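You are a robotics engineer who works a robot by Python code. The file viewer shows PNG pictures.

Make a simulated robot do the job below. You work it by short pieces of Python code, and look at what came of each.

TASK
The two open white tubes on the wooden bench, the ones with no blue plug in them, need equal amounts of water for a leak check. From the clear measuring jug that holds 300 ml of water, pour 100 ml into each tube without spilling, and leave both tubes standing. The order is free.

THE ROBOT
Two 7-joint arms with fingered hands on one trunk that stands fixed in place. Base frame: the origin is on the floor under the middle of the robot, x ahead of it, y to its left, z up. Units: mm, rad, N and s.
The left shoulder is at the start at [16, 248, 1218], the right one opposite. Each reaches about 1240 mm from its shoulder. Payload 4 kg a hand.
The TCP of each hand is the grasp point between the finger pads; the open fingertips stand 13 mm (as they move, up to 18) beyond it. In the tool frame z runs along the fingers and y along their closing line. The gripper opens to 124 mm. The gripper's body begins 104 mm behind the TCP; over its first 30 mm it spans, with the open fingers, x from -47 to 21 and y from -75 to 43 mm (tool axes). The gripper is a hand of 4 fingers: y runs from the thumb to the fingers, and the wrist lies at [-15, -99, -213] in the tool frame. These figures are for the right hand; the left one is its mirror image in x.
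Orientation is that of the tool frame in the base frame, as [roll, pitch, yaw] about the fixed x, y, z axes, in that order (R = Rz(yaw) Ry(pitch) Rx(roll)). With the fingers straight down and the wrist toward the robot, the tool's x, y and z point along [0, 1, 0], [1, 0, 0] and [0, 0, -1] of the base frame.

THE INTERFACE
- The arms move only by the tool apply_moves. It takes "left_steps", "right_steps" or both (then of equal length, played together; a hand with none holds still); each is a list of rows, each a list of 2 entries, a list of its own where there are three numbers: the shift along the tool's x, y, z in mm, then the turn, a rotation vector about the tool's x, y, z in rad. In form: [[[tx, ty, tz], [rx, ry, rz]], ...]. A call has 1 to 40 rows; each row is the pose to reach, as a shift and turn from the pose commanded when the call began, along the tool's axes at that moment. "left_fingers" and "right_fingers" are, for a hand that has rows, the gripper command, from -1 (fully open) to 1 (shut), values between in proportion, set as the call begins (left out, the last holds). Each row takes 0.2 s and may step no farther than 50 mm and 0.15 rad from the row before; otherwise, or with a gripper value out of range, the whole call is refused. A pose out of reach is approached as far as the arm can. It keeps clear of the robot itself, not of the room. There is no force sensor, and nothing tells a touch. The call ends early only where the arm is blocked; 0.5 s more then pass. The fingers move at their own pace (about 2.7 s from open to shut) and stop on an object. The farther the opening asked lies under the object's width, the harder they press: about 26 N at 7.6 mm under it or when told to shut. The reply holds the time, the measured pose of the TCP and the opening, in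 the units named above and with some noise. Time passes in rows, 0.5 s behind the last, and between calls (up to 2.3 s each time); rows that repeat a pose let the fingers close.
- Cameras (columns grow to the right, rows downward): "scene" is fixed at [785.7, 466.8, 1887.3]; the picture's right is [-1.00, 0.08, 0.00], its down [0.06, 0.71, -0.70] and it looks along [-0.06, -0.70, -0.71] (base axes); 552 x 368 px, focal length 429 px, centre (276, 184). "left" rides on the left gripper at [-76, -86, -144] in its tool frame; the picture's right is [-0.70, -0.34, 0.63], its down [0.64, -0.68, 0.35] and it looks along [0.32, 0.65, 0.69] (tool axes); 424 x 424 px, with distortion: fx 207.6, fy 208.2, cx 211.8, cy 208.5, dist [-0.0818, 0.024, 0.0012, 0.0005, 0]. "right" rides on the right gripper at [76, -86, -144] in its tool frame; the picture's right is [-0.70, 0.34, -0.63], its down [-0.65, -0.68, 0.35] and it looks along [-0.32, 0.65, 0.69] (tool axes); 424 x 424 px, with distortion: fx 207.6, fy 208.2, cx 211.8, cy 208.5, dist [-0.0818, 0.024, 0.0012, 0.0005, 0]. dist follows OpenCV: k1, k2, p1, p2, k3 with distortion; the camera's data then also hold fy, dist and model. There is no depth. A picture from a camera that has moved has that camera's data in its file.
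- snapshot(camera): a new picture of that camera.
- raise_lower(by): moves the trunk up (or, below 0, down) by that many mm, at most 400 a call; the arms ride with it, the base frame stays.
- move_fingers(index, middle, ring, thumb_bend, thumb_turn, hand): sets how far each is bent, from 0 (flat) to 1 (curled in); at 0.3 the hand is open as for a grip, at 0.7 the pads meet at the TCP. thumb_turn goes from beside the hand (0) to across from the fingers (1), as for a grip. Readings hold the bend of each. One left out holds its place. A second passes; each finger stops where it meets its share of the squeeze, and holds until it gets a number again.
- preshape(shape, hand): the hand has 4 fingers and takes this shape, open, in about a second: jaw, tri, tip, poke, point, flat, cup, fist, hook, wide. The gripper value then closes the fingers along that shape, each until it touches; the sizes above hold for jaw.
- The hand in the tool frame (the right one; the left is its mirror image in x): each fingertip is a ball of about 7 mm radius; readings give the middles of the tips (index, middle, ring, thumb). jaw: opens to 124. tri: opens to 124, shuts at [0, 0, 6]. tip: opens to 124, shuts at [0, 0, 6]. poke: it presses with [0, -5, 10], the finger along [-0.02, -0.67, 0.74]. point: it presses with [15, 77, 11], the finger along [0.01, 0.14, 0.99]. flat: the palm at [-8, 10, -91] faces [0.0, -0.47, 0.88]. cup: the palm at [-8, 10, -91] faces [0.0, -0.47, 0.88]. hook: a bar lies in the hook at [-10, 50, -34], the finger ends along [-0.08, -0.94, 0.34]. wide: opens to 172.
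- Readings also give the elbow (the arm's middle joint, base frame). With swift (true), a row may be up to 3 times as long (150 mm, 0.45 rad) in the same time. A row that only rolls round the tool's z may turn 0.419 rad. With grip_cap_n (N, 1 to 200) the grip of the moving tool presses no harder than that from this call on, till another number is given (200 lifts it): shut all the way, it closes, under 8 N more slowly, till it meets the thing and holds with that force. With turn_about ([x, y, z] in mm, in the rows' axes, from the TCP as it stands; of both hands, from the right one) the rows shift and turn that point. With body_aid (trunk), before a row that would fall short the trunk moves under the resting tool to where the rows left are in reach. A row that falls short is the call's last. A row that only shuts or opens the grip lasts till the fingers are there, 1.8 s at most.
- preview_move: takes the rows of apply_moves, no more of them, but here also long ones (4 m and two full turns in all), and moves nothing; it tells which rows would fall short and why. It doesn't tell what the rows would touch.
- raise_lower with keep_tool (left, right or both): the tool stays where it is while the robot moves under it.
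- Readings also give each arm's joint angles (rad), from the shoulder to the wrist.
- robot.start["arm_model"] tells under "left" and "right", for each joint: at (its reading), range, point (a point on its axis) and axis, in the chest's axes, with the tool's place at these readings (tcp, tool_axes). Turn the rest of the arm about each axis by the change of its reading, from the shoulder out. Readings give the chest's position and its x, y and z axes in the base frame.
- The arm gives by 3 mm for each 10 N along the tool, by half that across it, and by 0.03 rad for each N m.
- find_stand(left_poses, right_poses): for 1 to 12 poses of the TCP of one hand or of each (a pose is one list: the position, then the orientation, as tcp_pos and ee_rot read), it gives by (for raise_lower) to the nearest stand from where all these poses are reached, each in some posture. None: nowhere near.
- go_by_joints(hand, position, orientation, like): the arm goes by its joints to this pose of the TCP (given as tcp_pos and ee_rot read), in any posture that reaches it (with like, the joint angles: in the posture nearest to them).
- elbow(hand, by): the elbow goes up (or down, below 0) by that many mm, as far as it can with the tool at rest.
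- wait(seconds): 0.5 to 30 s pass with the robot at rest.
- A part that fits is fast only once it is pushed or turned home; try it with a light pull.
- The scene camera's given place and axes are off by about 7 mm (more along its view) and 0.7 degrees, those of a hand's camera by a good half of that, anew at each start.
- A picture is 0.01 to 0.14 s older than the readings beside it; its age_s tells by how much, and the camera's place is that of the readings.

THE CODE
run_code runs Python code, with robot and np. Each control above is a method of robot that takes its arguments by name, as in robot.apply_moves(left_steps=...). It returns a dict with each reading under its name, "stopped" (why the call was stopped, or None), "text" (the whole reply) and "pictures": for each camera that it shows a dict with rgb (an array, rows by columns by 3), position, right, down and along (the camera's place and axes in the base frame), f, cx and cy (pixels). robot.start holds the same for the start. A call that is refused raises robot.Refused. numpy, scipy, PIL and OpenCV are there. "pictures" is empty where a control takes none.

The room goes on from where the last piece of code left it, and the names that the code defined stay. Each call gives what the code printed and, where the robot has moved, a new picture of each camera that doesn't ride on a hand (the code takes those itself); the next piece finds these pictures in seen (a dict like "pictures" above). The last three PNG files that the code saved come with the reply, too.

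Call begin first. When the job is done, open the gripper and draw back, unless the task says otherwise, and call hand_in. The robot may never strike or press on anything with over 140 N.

Request:
begin()

```text
The code runs in /workdir/runs/start0.
time_s: 0.0
left_tcp_pos: [613.5, 155.7, 1390.7]
left_ee_rot: [-3.14, 0.001, 1.57]
left_grip_width: 123.6
left_shape: jaw
left_bend: [0.3, 0.3, 0.3, 0.3, 0.98]
left_fingertips: [[-7.3, 68.9, 4.7], [8.9, 68.5, 4.8], [25.9, 69.9, -0.2], [0.4, -68.7, 1.3]]
left_joint angles: [1.962, 0.747, -1.183, 1.925, 1.438, -1.819, 1.122]
left_elbow: [388.5, 578.1, 1375.9]
right_tcp_pos: [545.6, -322.6, 1433.0]
right_ee_rot: [-3.139, -0.002, 1.568]
right_grip_width: 123.7
right_shape: jaw
right_bend: [0.3, 0.3, 0.3, 0.3, 0.98]
right_fingertips: [[8.5, 69.0, 5.8], [-8.8, 69.0, 5.8], [-26.2, 70.1, 0.3], [-0.4, -69.0, 0.8]]
right_joint angles: [1.857, 0.979, -0.89, 1.977, -1.639, 1.976, -2.231]
right_elbow: [311.2, -663.1, 1320.9]
trunk travel left (down, up): [-375.0, 103.0]
chest position: [-19.7, -0.7, 1218.1]
chest axes: [[0.9995, -0.0002, -0.0311], [0.0002, 1.0, 0.0009], [0.0311, -0.0009, 0.9995]]
at 0 s; pictures: scene
```

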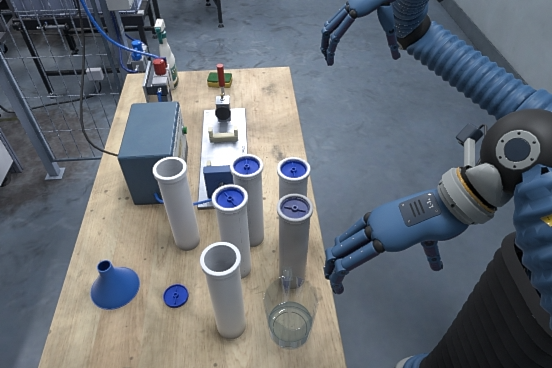

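```python
from PIL import Image
import cv2, json
print(robot.start.keys())
print(robot.start['arm_model'])
def save(p,name,scale=2,crop=None):
    im=p['rgb'] if isinstance(p,dict) else p
    im=np.asarray(im).astype(np.uint8)
    if crop is not None:
        im=im[crop[1]:crop[3],crop[0]:crop[2]]
    im=cv2.resize(im,None,fx=scale,fy=scale,interpolation=cv2.INTER_CUBIC)
    Image.fromarray(im).save(name)
S0=robot.start['pictures']['scene']
print({k:v for k,v in S0.items() if k!='rgb'})
save(S0,'scene.png',3)
r=robot.snapshot(camera='left'); L0=r['pictures']['left']; save(L0,'left.png',2)
print({k:v for k,v in L0.items() if k!='rgb'})
r=robot.snapshot(camera='right'); R0=r['pictures']['right']; save(R0,'right.png',2)
print(r['text'])
```

```text
dict_keys(['stopped', 'text', 'time_s', 'left_tcp_pos', 'left_ee_rot', 'left_grip_width', 'left_shape', 'left_bend', 'left_fingertips', 'left_joint angles', 'left_elbow', 'right_tcp_pos', 'right_ee_rot', 'right_grip_width', 'right_shape', 'right_bend', 'right_fingertips', 'right_joint angles', 'right_elbow', 'trunk travel left (down, up)', 'chest position', 'chest axes', 'pictures', 'arm_model'])
{'left': {'at': [1.9614, 0.74665, -1.18333, 1.92492, 1.43728, -1.81898, 1.12207], 'range': [[-1.15192, 2.96706], [-0.40143, 2.56563], [-2.56563, 2.56563], [0.03491, 2.51327], [-2.86234, 2.86234], [-2.00713, 2.00713], [-3.00197, 3.00197]], 'point': [[34.8, 163.9, 1.8], [34.8, 249.2, 1.7], [140.5, 355.2, 45.6], [403.0, 577.7, 169.8], [458.4, 458.4, 257.1], [514.9, 173.6, 406.2], [549.4, 173.5, 363.5]], 'axis': [[0.0, -1.0, 0.0009], [-0.3846, 0.0009, 0.9231], [-0.6775, -0.6795, -0.2817], [0.593, -0.278, -0.7557], [-0.1732, 0.8725, -0.4569], [-0.7004, -0.4352, -0.5657], [-0.6286, 0.0009, 0.7777]], 'slides': [False, False, False, False, False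, False, False], 'tcp': [621.1, 158.3, 196.5], 'tool_axes': [[-0.0006, 1.0, -0.0016], [0.9994, 0.0007, 0.034], [0.034, -0.0016, -0.9994]]}, 'right': {'at': [1.85651, 0.97878, -0.89012, 1.97676, -1.63852, 1.97536, -2.23018], 'range': [[-1.15192, 2.96706], [-0.40143, 2.56563], [-2.56563, 2.56563], [0.03491, 2.51327], [-2.86234, 2.86234], [-2.00713, 2.00713], [-3.00197, 3.00197]], 'point': [[34.8, -161.6, 2.1], [34.8, -246.9, 2.2], [118.2, -376.4, 27.2], [328.9, -662.5, 114.3], [382.6, -572.4, 232.4], [445.0, -335.2, 447.7], [479.6, -335.2, 404.9]], 'axis': [[0.0, -1.0, 0.0009], [0.2858, -0.0009, -0.9583], [0.5348, -0.8296, 0.1603], [-0.7225, -0.3506, 0.5958], [0.1913, 0.7268, 0.6597], [-0.6139, 0.613, -0.4974], [0.6288, -0.0012, -0.7776]], 'slides': [False, False, False, False, False, False, False], 'tcp': [551.3, -320.4, 238.0], 'tool_axes': [[0.0012, 1.0, -0.0006], [0.9994, -0.0011, 0.0342], [0.0342, -0.0007, -0.9994]]}}
{'position': array([ 785.7,  466.8, 1887.3]), 'right': array([-0.9965,  0.0839,  0.    ]), 'down': array([ 0.0596,  0.7081, -0.7036]), 'along': array([-0.0591, -0.7011, -0.7106]), 'f': 429.3, 'cx': 276.0, 'cy': 184.0, 'age_s': 0.06}
{'position': array([ 527.8,   79. , 1534.8]), 'right': array([-0.3369, -0.6964, -0.6337]), 'down': array([-0.6826,  0.6442, -0.3449]), 'along': array([ 0.6485,  0.3165, -0.6924]), 'f': 207.6, 'cx': 211.8, 'cy': 208.5, 'fy': 208.2, 'dist': array([-0.0818,  0.024 ,  0.0012,  0.0005,  0.    ]), 'model': 'radial', 'age_s': 0.042}
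taken
at 0 s; pictures: scene.png, left.png, right.png
```

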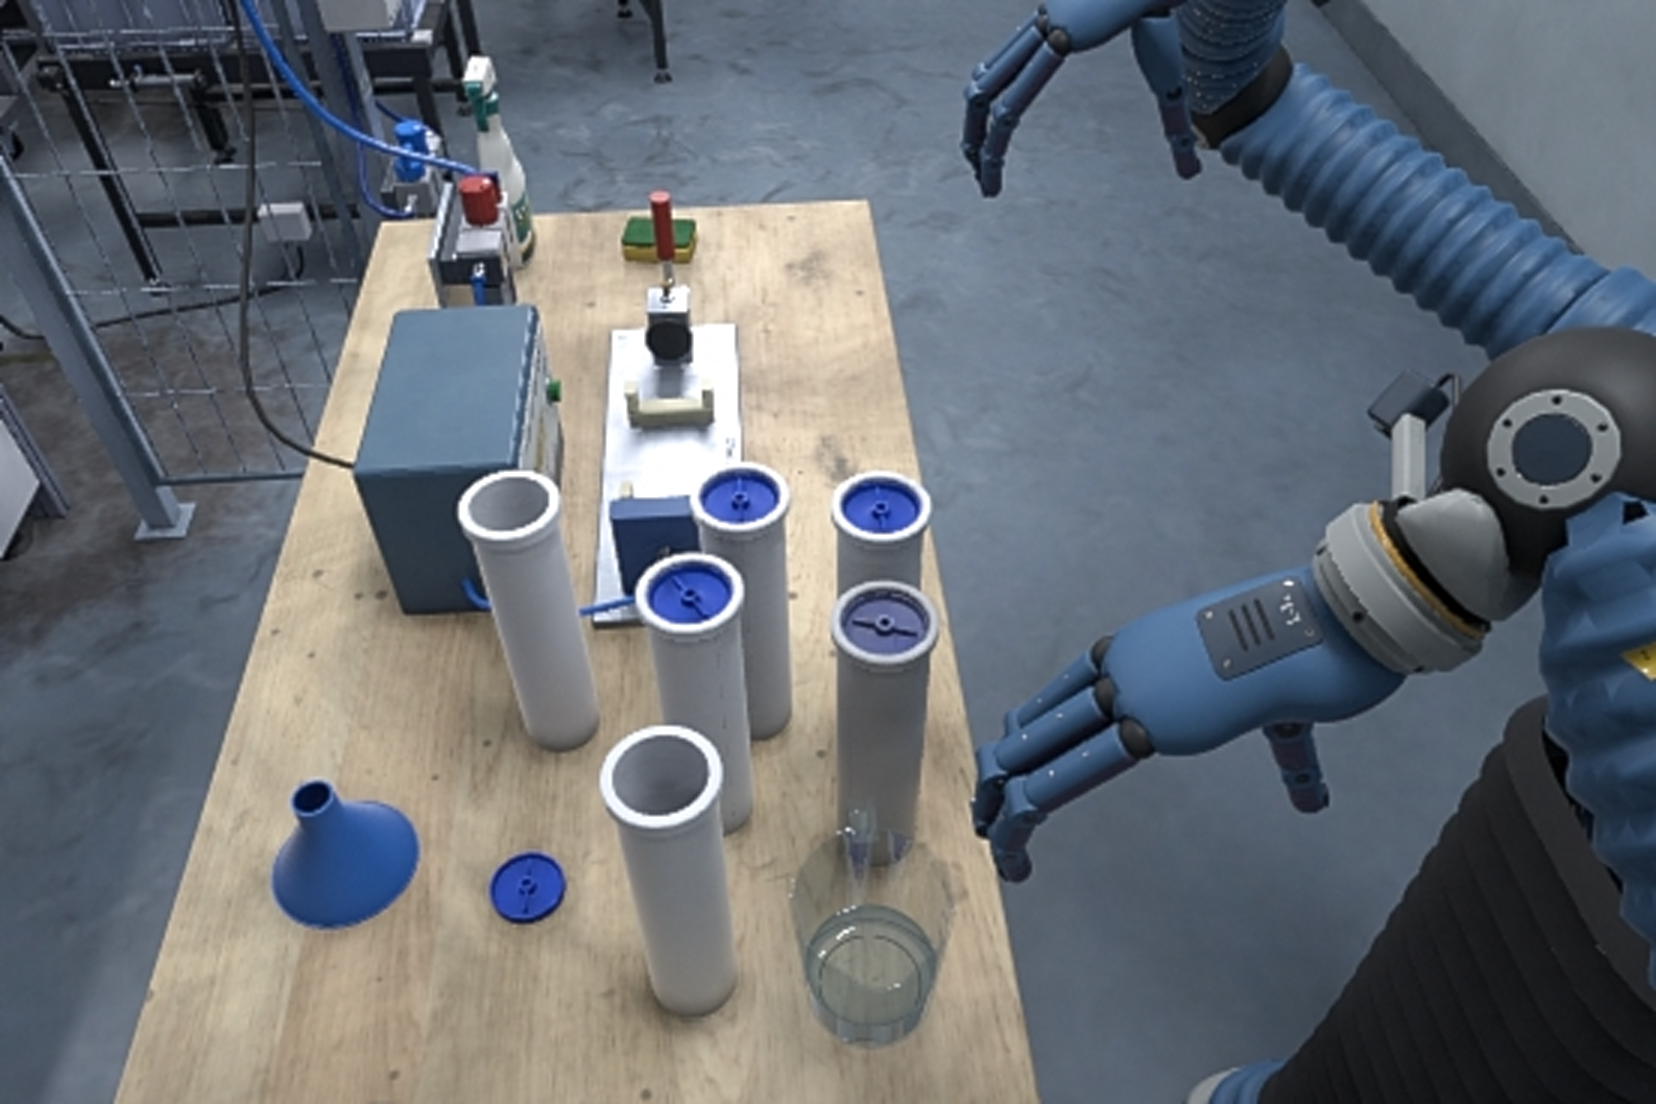

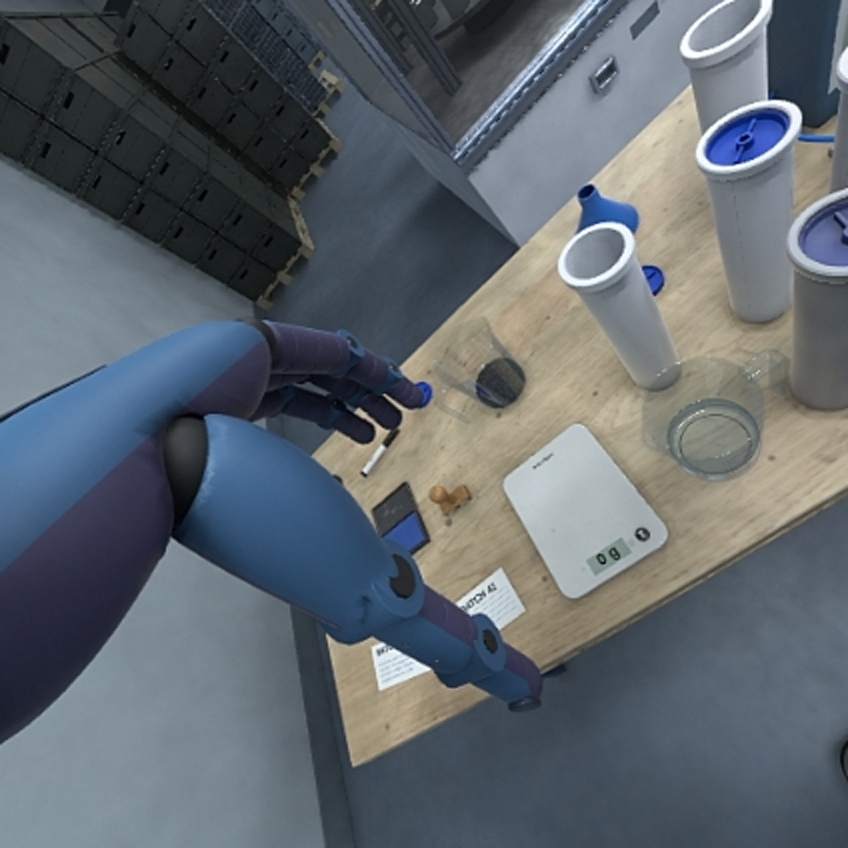

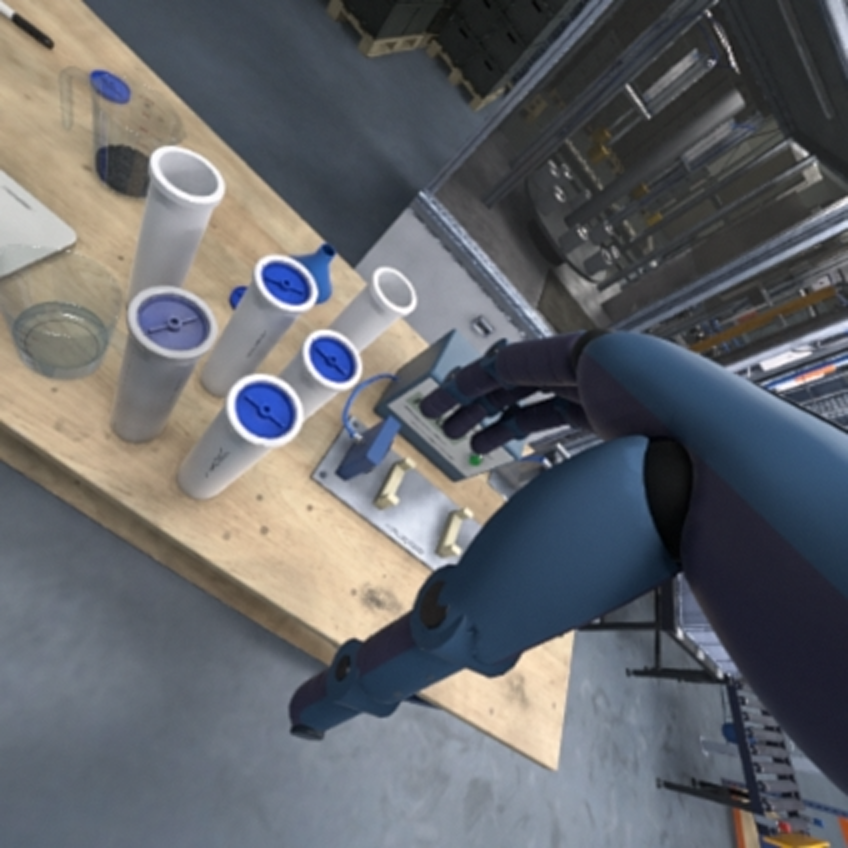

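```python
from scipy.spatial.transform import Rotation as Rot
from scipy.optimize import least_squares
np.set_printoptions(precision=3,suppress=True,linewidth=160)
def camK(p):
    return np.array([[p['f'],0,p['cx']],[0,p.get('fy',p['f']),p['cy']],[0,0,1.]]), np.array(p.get('dist',np.zeros(5)),float)
def camR(p):
    M=np.array([p['right'],p['down'],p['along']]).T
    U,_,Vt=np.linalg.svd(M); return U@Vt
def ray(p,u,v):
    K,D=camK(p)
    n=cv2.undistortPointsIter(np.array([[[u,v]]],float),K,D,None,None,(3,50,1e-9))[0,0]
    d=camR(p)@np.array([n[0],n[1],1]); return np.array(p['position'],float),d/np.linalg.norm(d)
def proj(p,X):
    K,D=camK(p); X=np.atleast_2d(X).astype(float)
    Xc=(X-p['position'])@camR(p)
    return cv2.projectPoints(Xc,np.zeros(3),np.zeros(3),K,D)[0][:,0]
def onz(p,u,v,z):
    o,d=ray(p,u,v); return o+d*(z-o[2])/d[2]
def tri(obs):
    A=np.zeros((3,3));b=np.zeros(3);rs=[]
    for p,u,v in obs:
        o,d=ray(p,u,v);M=np.eye(3)-np.outer(d,d);A+=M;b+=M@o;rs.append((o,M))
    X=np.linalg.solve(A,b); return X,[round(float(np.linalg.norm(M@(X-o))),1) for o,M in rs]
print('A top',tri([(S0,661/3,776/3),(L0,597/2,255/2),(R0,187/2,175/2)]))
print('B top',tri([(S0,509/3,507/3),(L0,726/2,27/2),(R0,394/2,291/2)]))
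print('P1 top',tri([(S0,689/3,593/3),(L0,748/2,138/2),(R0,285/2,284/2)]))
print('P2 top',tri([(S0,884/3,621/3),(R0,172/2,322/2)]))
print('P3 top',tri([(S0,740/3,499/3),(R0,332/2,359/2)]))
print('P4 top',tri([(S0,881/3,507/3),(R0,265/2,409/2)]))
print('plug',tri([(S0,527/3,886/3),(L0,648/2,280/2)]))
print('funnel',tri([(S0,313/3,797/3),(L0,587/2,191/2),(R0,328/2,249/2)]))
print('jug water',tri([(S0,871/3,963/3),(L0,714/2,432/2),(R0,61/2,335/2)]))
print('jug2',tri([(L0,500/2,381/2),(R0,124/2,167/2)]))
save(S0,'a.png',6,(240,240,340,360))
save(L0,'b.png',6,(300,150,424,260))
save(R0,'c.png',6,(0,100,110,210))
```

```text
A top (array([ 852.199,  -23.479, 1189.089]), [2.8, 2.4, 2.3])
B top (array([ 974.842, -290.669, 1186.258]), [3.7, 3.4, 1.2])
P1 top (array([ 832.972, -183.947, 1187.614]), [4.1, 3.3, 2.7])
P2 top (array([ 691.311, -144.598, 1191.086]), [2.8, 2.8])
P3 top (array([ 791.239, -284.095, 1189.829]), [1.9, 1.9])
P4 top (array([ 680.827, -263.042, 1192.297]), [2.1, 2.1])
plug (array([ 990.958, -116.147,  915.575]), [1.3, 1.3])
funnel (array([1150.863, -154.675, 1008.573]), [2.4, 3.9, 1.8])
jug water (array([713.142,  -5.159, 950.592]), [1.3, 4.9, 4.1])
jug2 (array([1024.526,  181.397,  928.81 ]), [4.0, 4.0])
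at 0 s; pictures: a.png, b.png, c.png
```

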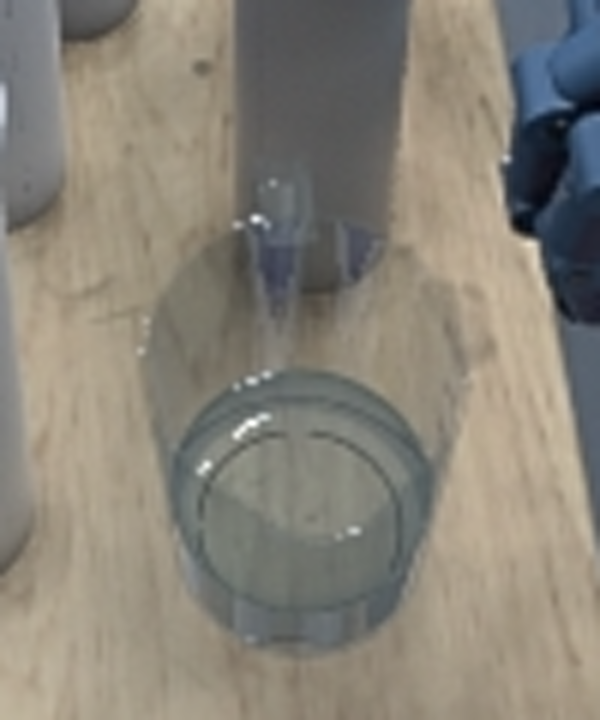

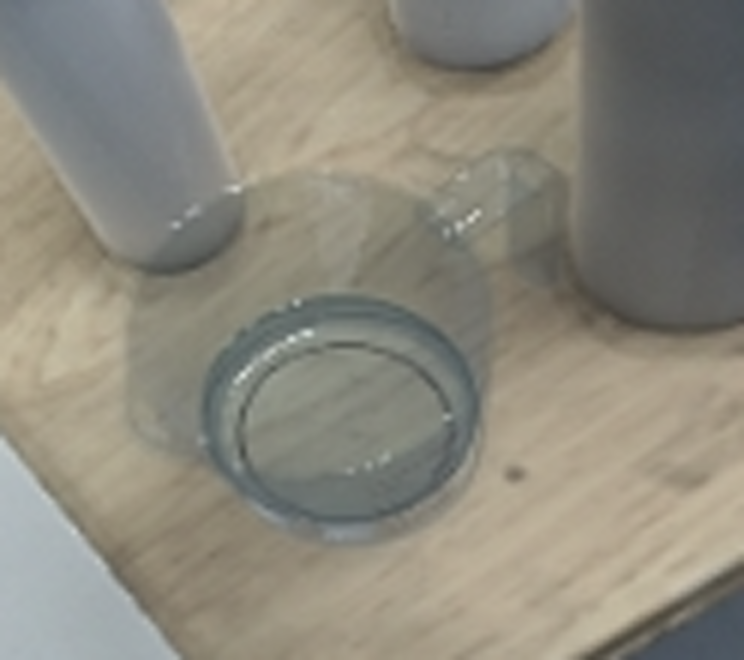

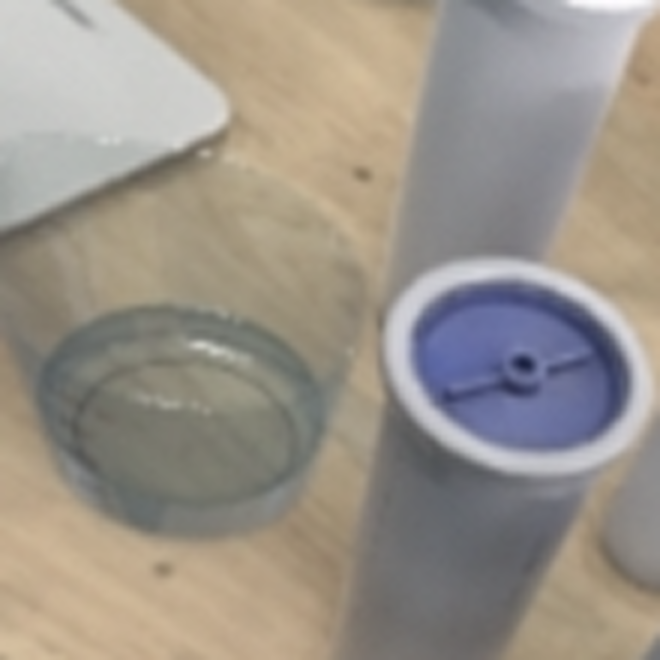

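```python
for n,(u,v) in dict(sc1=(578,422),sc2=(670,537),sc3=(570,600),sc4=(500,483),disp=(608,555),note1=(490,610),note2=(400,665),corner=(353,767),edge=(845,490),stamp=(450,500),back=(690,88)).items():
    print(n,onz(L0,u/2,v/2,908 if not n.startswith(('sc','disp')) else 925))
for n,(u,v) in dict(Abase=(693,980),Bbase=(560,720),front1=(1040,1100),front2=(868,200),back1=(115,1100),back2=(381,222),jugbase=(868,990),box1=(402,612)).items():
    print(n,onz(S0,u/3,v/3,908))
def Rof(e): return Rot.from_euler('xyz',e).as_matrix()
def Eof(R): return Rot.from_matrix(R).as_euler('xyz')
last=robot.start
CMD={h:(np.array(last[h+'_tcp_pos'],float),Rof(last[h+'_ee_rot'])) for h in('left','right')}
def meas(h,r=None):
    r=r or last
    return np.array(r[h+'_tcp_pos'],float),Rof(r[h+'_ee_rot'])
def rows_for(h,poses):
    p0,R0_=CMD[h]
    return [[(R0_.T@(p-p0)).tolist(),Rot.from_matrix(R0_.T@R).as_rotvec().tolist()] for p,R in poses]
def interp(a,b,step=30,ang=0.1,n=None):
    p0,Ra=a;p1,Rb=b
    rv=Rot.from_matrix(Ra.T@Rb).as_rotvec()
    if n is None: n=int(max(1,np.ceil(1.5*max(np.linalg.norm(p1-p0)/step,np.linalg.norm(rv)/ang))))
    out=[]
    for i in range(1,n+1):
        s=i/n; s=3*s*s-2*s**3
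        out.append((p0+(p1-p0)*s,Ra@Rot.from_rotvec(rv*s).as_matrix()))
    return out
def play(h,poses,fingers=None,**kw):
    global last
    for i in range(0,len(poses),40):
        ch=poses[i:i+40]
        a={h+'_steps':rows_for(h,ch)}
        if fingers is not None: a[h+'_fingers']=fingers
        last=robot.apply_moves(**a,**kw)
        if last['stopped']:
            print('STOPPED',last['text']); CMD[h]=meas(h); raise RuntimeError('stopped')
        CMD[h]=ch[-1]
    return last
def err(h):
    p,R=meas(h);pc,Rc=CMD[h]
    return p-pc,np.degrees(Rot.from_matrix(R@Rc.T).as_rotvec())
def move(h,p=None,R=None,step=40,ang=0.12,fingers=None,**kw):
    p=CMD[h][0] if p is None else np.array(p,float); R=CMD[h][1] if R is None else R
    r=play(h,interp(CMD[h],(p,R),step,ang),fingers,**kw)
    print(h,'at',r[h+'_tcp_pos'],'err',*err(h),'q',r[h+'_joint angles'],'elbow',r[h+'_elbow'],'w',r[h+'_grip_width'])
    return r
def prev(h,targets):
    poses=[];a=CMD[h]
    for t in targets:
        t=(np.array(t[0],float),t[1])
        poses+=interp(a,t,n=max(1,min(8,40//len(targets))));a=t
    r=robot.preview_move(**{h+'_steps':rows_for(h,poses)})
    print(r['text']);return r
def snap(c,name=None,scale=2,crop=None):
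    p=robot.snapshot(camera=c)['pictures'][c]
    if name: save(p,name,scale,crop)
    return p
CAM={}
for h,p in(('left',L0),('right',R0)):
    pp,RR=meas(h)
    CAM[h]=(RR.T@(p['position']-pp),RR.T@camR(p)); print(CAM[h])
def Rz(d): return Rot.from_euler('z',d,degrees=True).as_matrix()
def Rax(ax,d): ax=np.array(ax,float); return Rot.from_rotvec(ax/np.linalg.norm(ax)*np.radians(d)).as_matrix()
RD=np.array([[0,1,0],[1,0,0],[0,0,-1.]]).T
last=robot.preshape(shape='fist',hand='left'); print(last['text'])
move('left',[640,380,1250],RD)
L1=snap('left','left.png',3)
```

```text
sc1 [862.928 119.739 925.   ]
sc2 [651.205 120.883 925.   ]
sc3 [652.521 280.041 925.   ]
sc4 [864.742 283.784 925.   ]
disp [674.687 200.355 925.   ]
note1 [705.607 410.616 908.   ]
note2 [709.499 622.407 908.   ]
corner [603.291 795.514 908.   ]
edge [596.28  -58.937 908.   ]
stamp [911.293 392.344 908.   ]
back [1275.067 -451.001  908.   ]
Abase [853.304 -25.313 908.   ]
Bbase [ 976.177 -297.47   908.   ]
front1 [593.975  92.522 908.   ]
front2 [  584.841 -1218.655   908.   ]
back1 [1287.917   34.092  908.   ]
back2 [ 1287.072 -1216.679   908.   ]
jugbase [713.799  -5.061 908.   ]
box1 [1145.75 -449.91  908.  ]
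(array([ -76.912,  -85.868, -143.887]), array([[-0.696,  0.644,  0.318],
       [-0.335, -0.683,  0.649],
       [ 0.635,  0.345,  0.691]]))
(array([  73.946,  -86.778, -143.128]), array([[-0.696, -0.645, -0.314],
       [ 0.337, -0.68 ,  0.651],
       [-0.634,  0.347,  0.691]]))
time_s: 1.6
left_tcp_pos: [613.4, 155.6, 1390.9]
left_ee_rot: [-3.14, -0.001, 1.57]
left_grip_width: 0.0
left_shape: fist
left_bend: [0.96, 0.99, 0.98, 0.4, 0.82]
left_fingertips: [[-4.4, -9.8, -64.2], [8.9, -11.0, -68.3], [23.2, -13.5, -72.7], [-26.5, 34.6, -21.4]]
left_joint angles: [1.962, 0.745, -1.183, 1.923, 1.438, -1.82, 1.122]
left_elbow: [388.5, 578.1, 1375.9]
right_tcp_pos: [545.1, -322.8, 1433.2]
right_ee_rot: [-3.139, -0.002, 1.568]
right_grip_width: 123.7
right_shape: jaw
right_bend: [0.3, 0.3, 0.3, 0.3, 0.98]
right_fingertips: [[8.5, 69.0, 5.8], [-8.8, 69.0, 5.8], [-26.2, 70.1, 0.3], [-0.4, -69.0, 0.8]]
right_joint angles: [1.857, 0.979, -0.89, 1.977, -1.637, 1.976, -2.229]
right_elbow: [311.2, -663.1, 1320.9]
trunk travel left (down, up): [-375.0, 103.0]
chest position: [-19.8, -0.7, 1218.1]
chest axes: [[0.9995, 0.0, -0.031], [0.0, 1.0, 0.0009], [0.031, -0.0009, 0.9995]]
left at [638.1, 381.0, 1250.5] err [-1.9  1.   0.5] [-0.057  0.091 -0.046] q [1.773, 1.189, -1.246, 2.021, 1.367, -1.541, 0.808] elbow [234.3, 717.5, 1272.2] w 0.0
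at 5 s; pictures: scene, left.png
```

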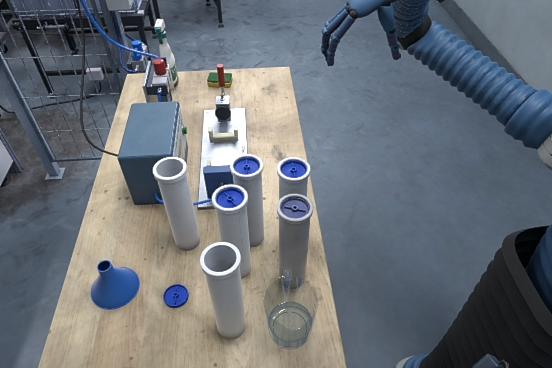

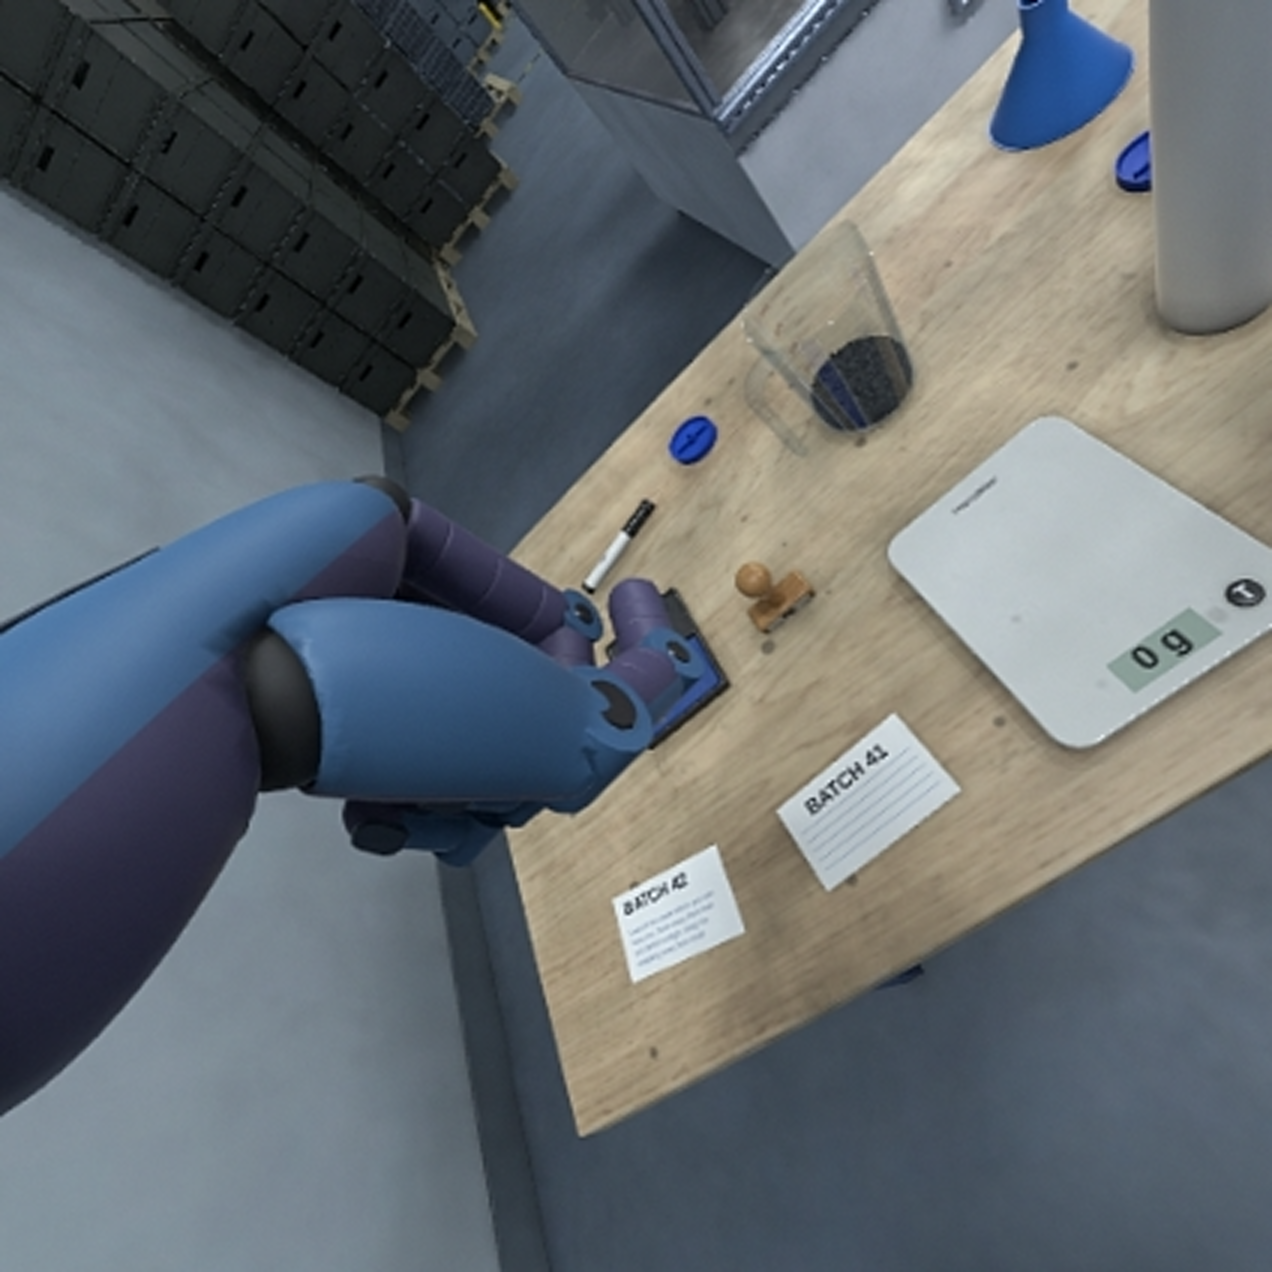

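```python
def side(h,az,pitch=0):
    # tool z at azimuth az (deg), pitched down by pitch; index finger on top
    z=np.array([np.cos(np.radians(az))*np.cos(np.radians(pitch)),np.sin(np.radians(az))*np.cos(np.radians(pitch)),-np.sin(np.radians(pitch))])
    yl=np.array([-np.sin(np.radians(az)),np.cos(np.radians(az)),0])
    y=yl if h=='left' else -yl
    return np.array([np.cross(y,z),y,z]).T
AM=robot.start['arm_model']
def fk(h,q,r=None):
    m=AM[h];r=r or last
    T=np.eye(4);pts=[]
    for i in range(7):
        ax=np.array(m['axis'][i]);ax/=np.linalg.norm(ax);pt=np.array(m['point'][i])
        pts.append((T@np.r_[pt,1])[:3])
        Ri=Rot.from_rotvec(ax*(q[i]-m['at'][i])).as_matrix()
        Ti=np.eye(4);Ti[:3,:3]=Ri;Ti[:3,3]=pt-Ri@pt;T=T@Ti
    C=np.array(r['chest axes']).T;c=np.array(r['chest position'])
    p=c+C@(T@np.r_[m['tcp'],1])[:3];R=C@T[:3,:3]@np.array(m['tool_axes']).T
    return p,R,np.array([c+C@x for x in pts])
print(fk('left',last['left_joint angles']))
r=prev('left',[([600,300,1200],side('left',-35,20)),([560,100,1080],side('left',-35,10)),([713,-5,980],side('left',-35,0))])
```

```text
(array([ 632.418,  382.473, 1255.328]), array([[-0.001,  1.   ,  0.002],
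       [ 1.   ,  0.001, -0.002],
       [-0.002,  0.002, -1.   ]]), array([[  14.42 ,  164.001, 1219.19 ],
       [  14.404,  249.301, 1219.056],
       [  71.602,  394.087, 1229.021],
       [ 234.667,  719.035, 1269.572],
       [ 347.138,  633.238, 1339.658],
       [ 533.029,  397.809, 1468.322],
       [ 566.144,  397.705, 1424.543]]))
left hand would fall short: row 8, 9, 10, 11, 12, 13, 14, 15, 16, 17, 18, 19, 20 (row 8: joint 4 at its end (1 is at the shoulder); short by 7.0 mm and 0.07 rad; another posture of the arm reaches the last pose; with body_aid the robot looks for a place from which the rows are in reach)
left fingertips at the last pose, as now bent (base frame): [[654.0, 25.0, 984.0], [649.0, 28.0, 972.0], [642.0, 29.0, 957.0], [713.0, 36.0, 1005.0]]
at 5 s; pictures: scene
```

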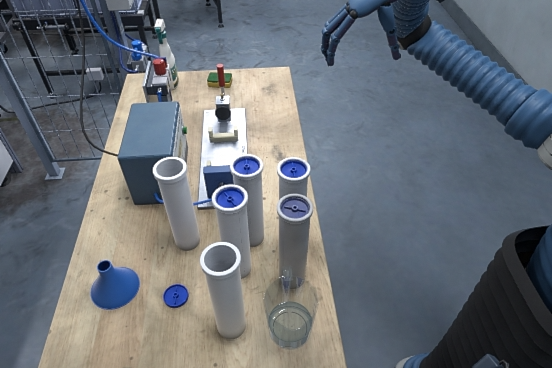

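```python
def ik(h,p,R,q0,r=None,w=0.02):
    rg=np.array(AM[h]['range']);q0=np.clip(np.array(q0,float),rg[:,0]+0.021,rg[:,1]-0.021)
    def f(q):
        pp,RR,_=fk(h,q,r)
        return np.r_[(pp-p)/100,Rot.from_matrix(RR@R.T).as_rotvec()*3,w*(q-q0)]
    s=least_squares(f,q0,bounds=(rg[:,0]+0.02,rg[:,1]-0.02))
    pp,RR,pts=fk(h,s.x,r)
    return s.x,np.linalg.norm(pp-p),np.degrees(np.linalg.norm(Rot.from_matrix(RR@R.T).as_rotvec())),pts
r=prev('left',[([640,300,1150],side('left',-35,50)),([590,100,1050],side('left',-35,20))])
r=prev('left',[([660,330,1100],side('left',-60,40)),([650,170,1020],side('left',-75,15))])
```

```text
left hand would fall short: row 14, 15, 16 (row 14: joint 4 at its end (1 is at the shoulder); short by 31.0 mm and 0.07 rad; the last pose is in reach with the trunk moved by 50.0 mm; with body_aid the robot looks for a place from which the rows are in reach)
left fingertips at the last pose, as now bent (base frame): [[535.0, 127.0, 1076.0], [526.0, 132.0, 1066.0], [516.0, 136.0, 1054.0], [598.0, 136.0, 1081.0]]
every row is in reach
left fingertips at the last pose, as now bent (base frame): [[624.0, 228.0, 1041.0], [620.0, 236.0, 1031.0], [615.0, 245.0, 1018.0], [677.0, 195.0, 1050.0]]
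at 5 s; pictures: scene
```

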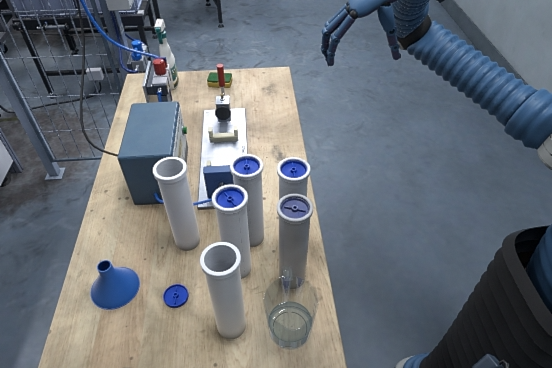

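```python
last=robot.raise_lower(by=90); print(last['text'])
for h in('left','right'): print(err(h)); 
for h in('left','right'): CMD[h]=(meas(h)[0],CMD[h][1])
move('left',[660,330,1150],side('left',-60,40))
L2=snap('left','l2.png',3)
move('left',[620,130,1020],side('left',-75,15))
L3=snap('left','l3.png',3)
```

```text
time_s: 6.5
left_tcp_pos: [640.0, 379.8, 1339.9]
left_ee_rot: [-3.14, 0.001, 1.57]
left_grip_width: 0.0
left_shape: fist
left_bend: [0.97, 1.0, 1.0, 0.4, 0.83]
left_fingertips: [[-2.9, -9.8, -63.6], [9.2, -11.1, -69.9], [24.3, -13.8, -75.4], [-24.0, 33.7, -22.4]]
left_joint angles: [1.351, 1.068, -0.744, 2.009, 1.236, -1.747, 0.745]
left_elbow: [280.7, 691.2, 1276.0]
right_tcp_pos: [546.5, -321.0, 1522.5]
right_ee_rot: [-3.137, 0.0, 1.568]
right_grip_width: 123.7
right_shape: jaw
right_bend: [0.3, 0.3, 0.3, 0.3, 0.98]
right_fingertips: [[8.5, 69.0, 5.8], [-8.8, 69.0, 5.8], [-26.2, 70.1, 0.3], [-0.4, -69.0, 0.8]]
right_joint angles: [1.768, 0.948, -0.815, 1.969, -1.676, 2.016, -2.241]
right_elbow: [322.9, -657.5, 1398.3]
trunk travel left (down, up): [-465.0, 13.0]
chest position: [-24.9, -0.7, 1306.4]
chest axes: [[1.0, 0.0001, -0.0048], [-0.0001, 1.0, -0.0003], [0.0048, 0.0003, 1.0]]
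(array([ 0. , -0.2, 89.9]), array([-0.057,  0.091, -0.046]))
(array([ 0.9,  1.6, 89.5]), array([-0.114,  0.115,  0.   ]))
left at [659.4, 331.7, 1151.6] err [-0.6  1.7  1.6] [ 0.13  -0.035 -0.024] q [0.646, 1.311, -0.606, 2.231, 0.829, -0.873, 1.813] elbow [127.1, 744.7, 1204.8] w 0.0
left at [617.6, 130.2, 1021.8] err [-2.4  0.2  1.8] [ 0.061 -0.008  0.169] q [0.297, 0.932, -0.62, 2.203, 0.389, -0.436, 1.962] elbow [134.4, 652.3, 1005.2] w 0.0
at 12 s; pictures: scene, l2.png, l3.png
```

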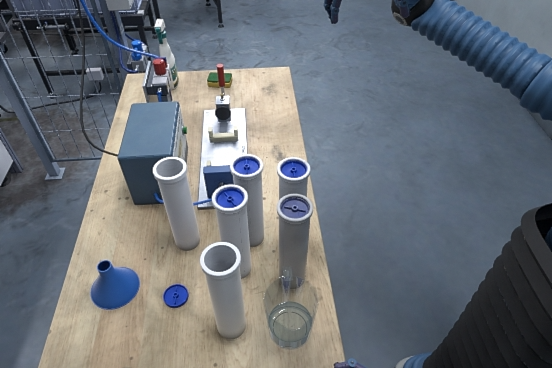

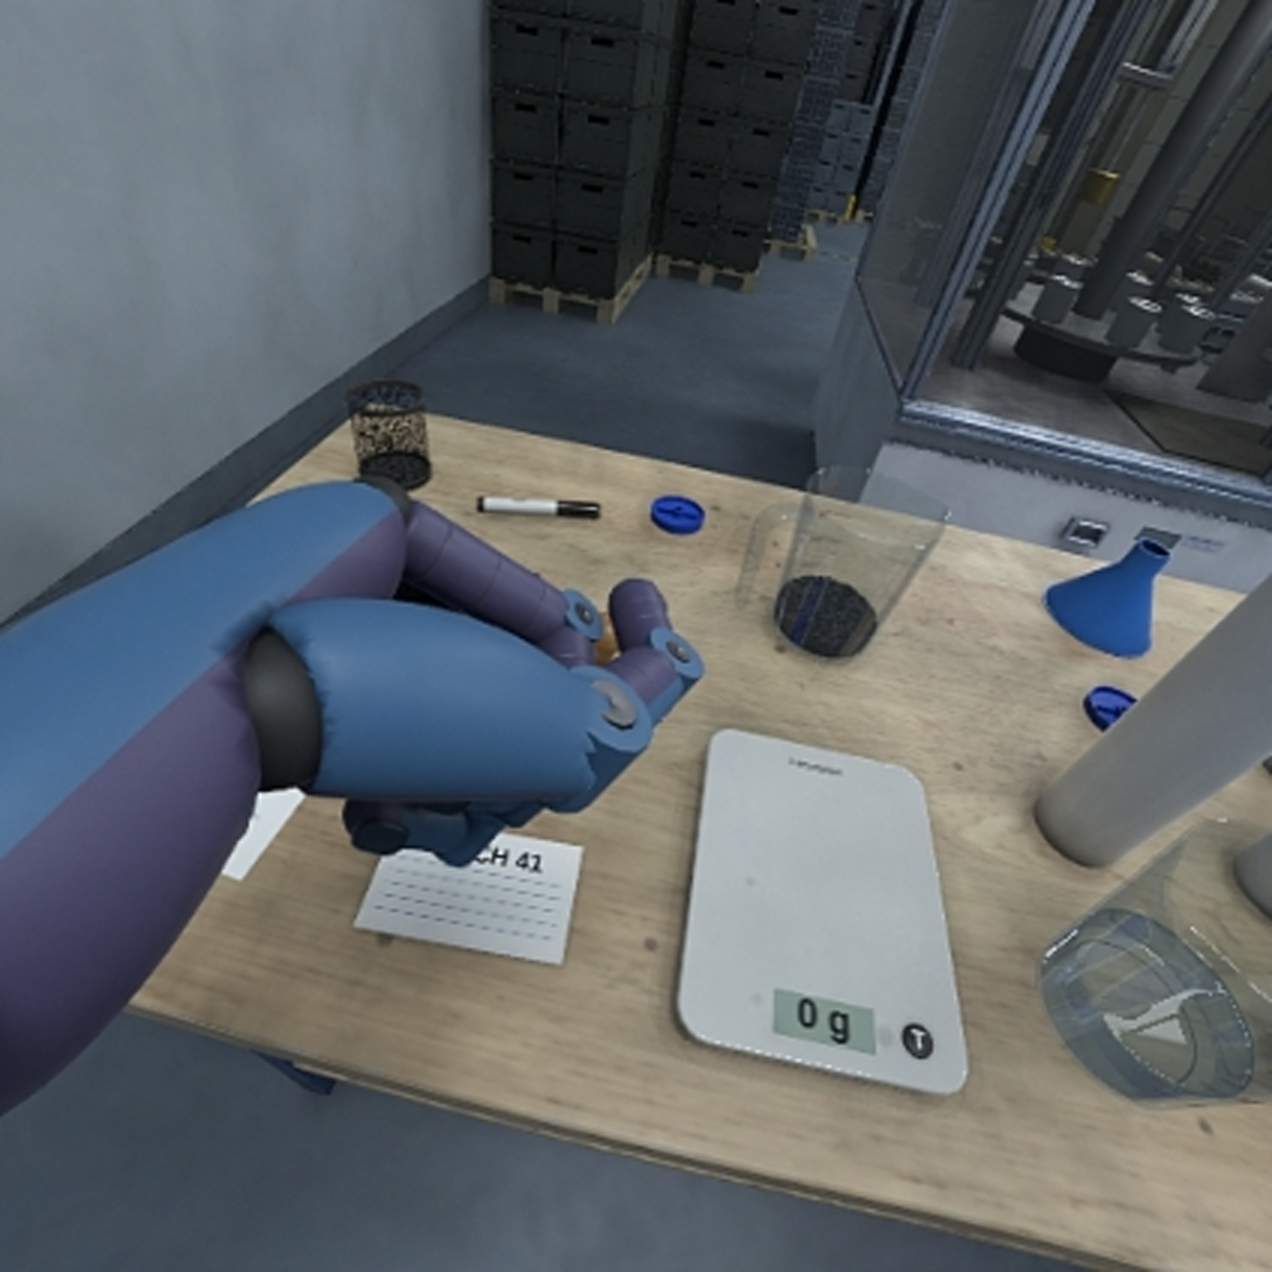

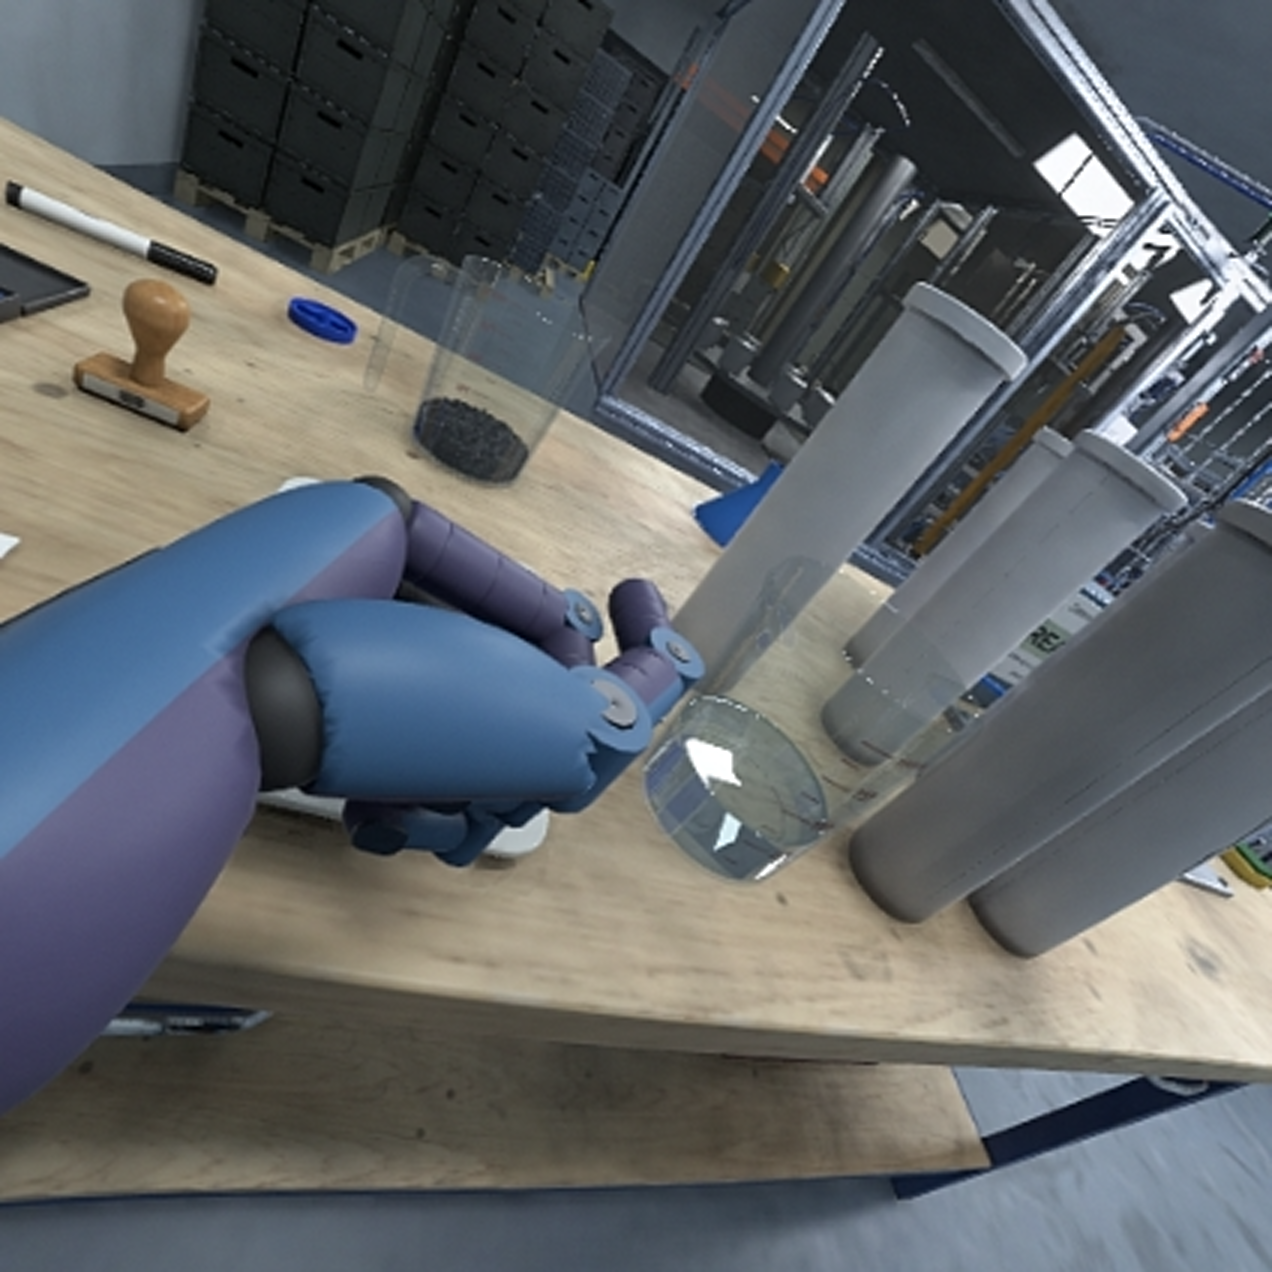

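```python
def snapn(c,n=6):
    ps=[snap(c) for _ in range(n)]
    p=dict(ps[-1]);p['rgb']=np.mean([q['rgb'].astype(np.float32) for q in ps],0)
    for k in('position','right','down','along'): p[k]=np.mean([q[k] for q in ps],0)
    return p
def virt(p,X,span=260,N=1000,up=(0,0,1),gain=None):
    o=np.array(p['position'],float);a=np.array(X,float)-o;d=np.linalg.norm(a);a/=d
    r=np.cross(a,up);r/=np.linalg.norm(r);dn=np.cross(a,r)
    f=N*d/span
    u,v=np.meshgrid(np.arange(N)-N/2,np.arange(N)-N/2)
    D=(u[...,None]*r+v[...,None]*dn)/f+a
    Xc=D@camR(p);K,k=camK(p)
    x=Xc[...,0]/Xc[...,2];y=Xc[...,1]/Xc[...,2];r2=x*x+y*y
    s=1+k[0]*r2+k[1]*r2*r2
    xd=x*s+2*k[2]*x*y+k[3]*(r2+2*x*x);yd=y*s+k[2]*(r2+2*y*y)+2*k[3]*x*y
    im=cv2.remap(np.asarray(p['rgb'],np.float32),(xd*K[0,0]+K[0,2]).astype(np.float32),(yd*K[1,1]+K[1,2]).astype(np.float32),cv2.INTER_CUBIC)
    if gain:
        bl=cv2.GaussianBlur(im,(0,0),N/25); im=bl+(im-bl)*gain
    return dict(rgb=np.clip(im,0,255).astype(np.uint8),position=o,right=r,down=dn,along=a,f=f,cx=N/2,cy=N/2)
JC=np.array([713,-5,985.])
L3=snapn('left');V3=virt(L3,JC,gain=2);save(V3,'v3.png',1)
move('left',[580,30,1040],side('left',-60,20))
L4=snapn('left');V4=virt(L4,JC,gain=2);save(V4,'v4.png',1)
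S1=snapn('scene',10);VS=virt(S1,JC,gain=2);save(VS,'vs.png',1)
```

```text
left at [576.9, 31.2, 1041.3] err [-3.1  1.2  1.3] [-0.286  0.005 -0.031] q [0.243, 0.579, -0.632, 2.388, -0.035, -1.026, 2.021] elbow [147.9, 514.2, 881.1] w 0.0
at 14 s; pictures: scene, v3.png, v4.png, vs.png
```

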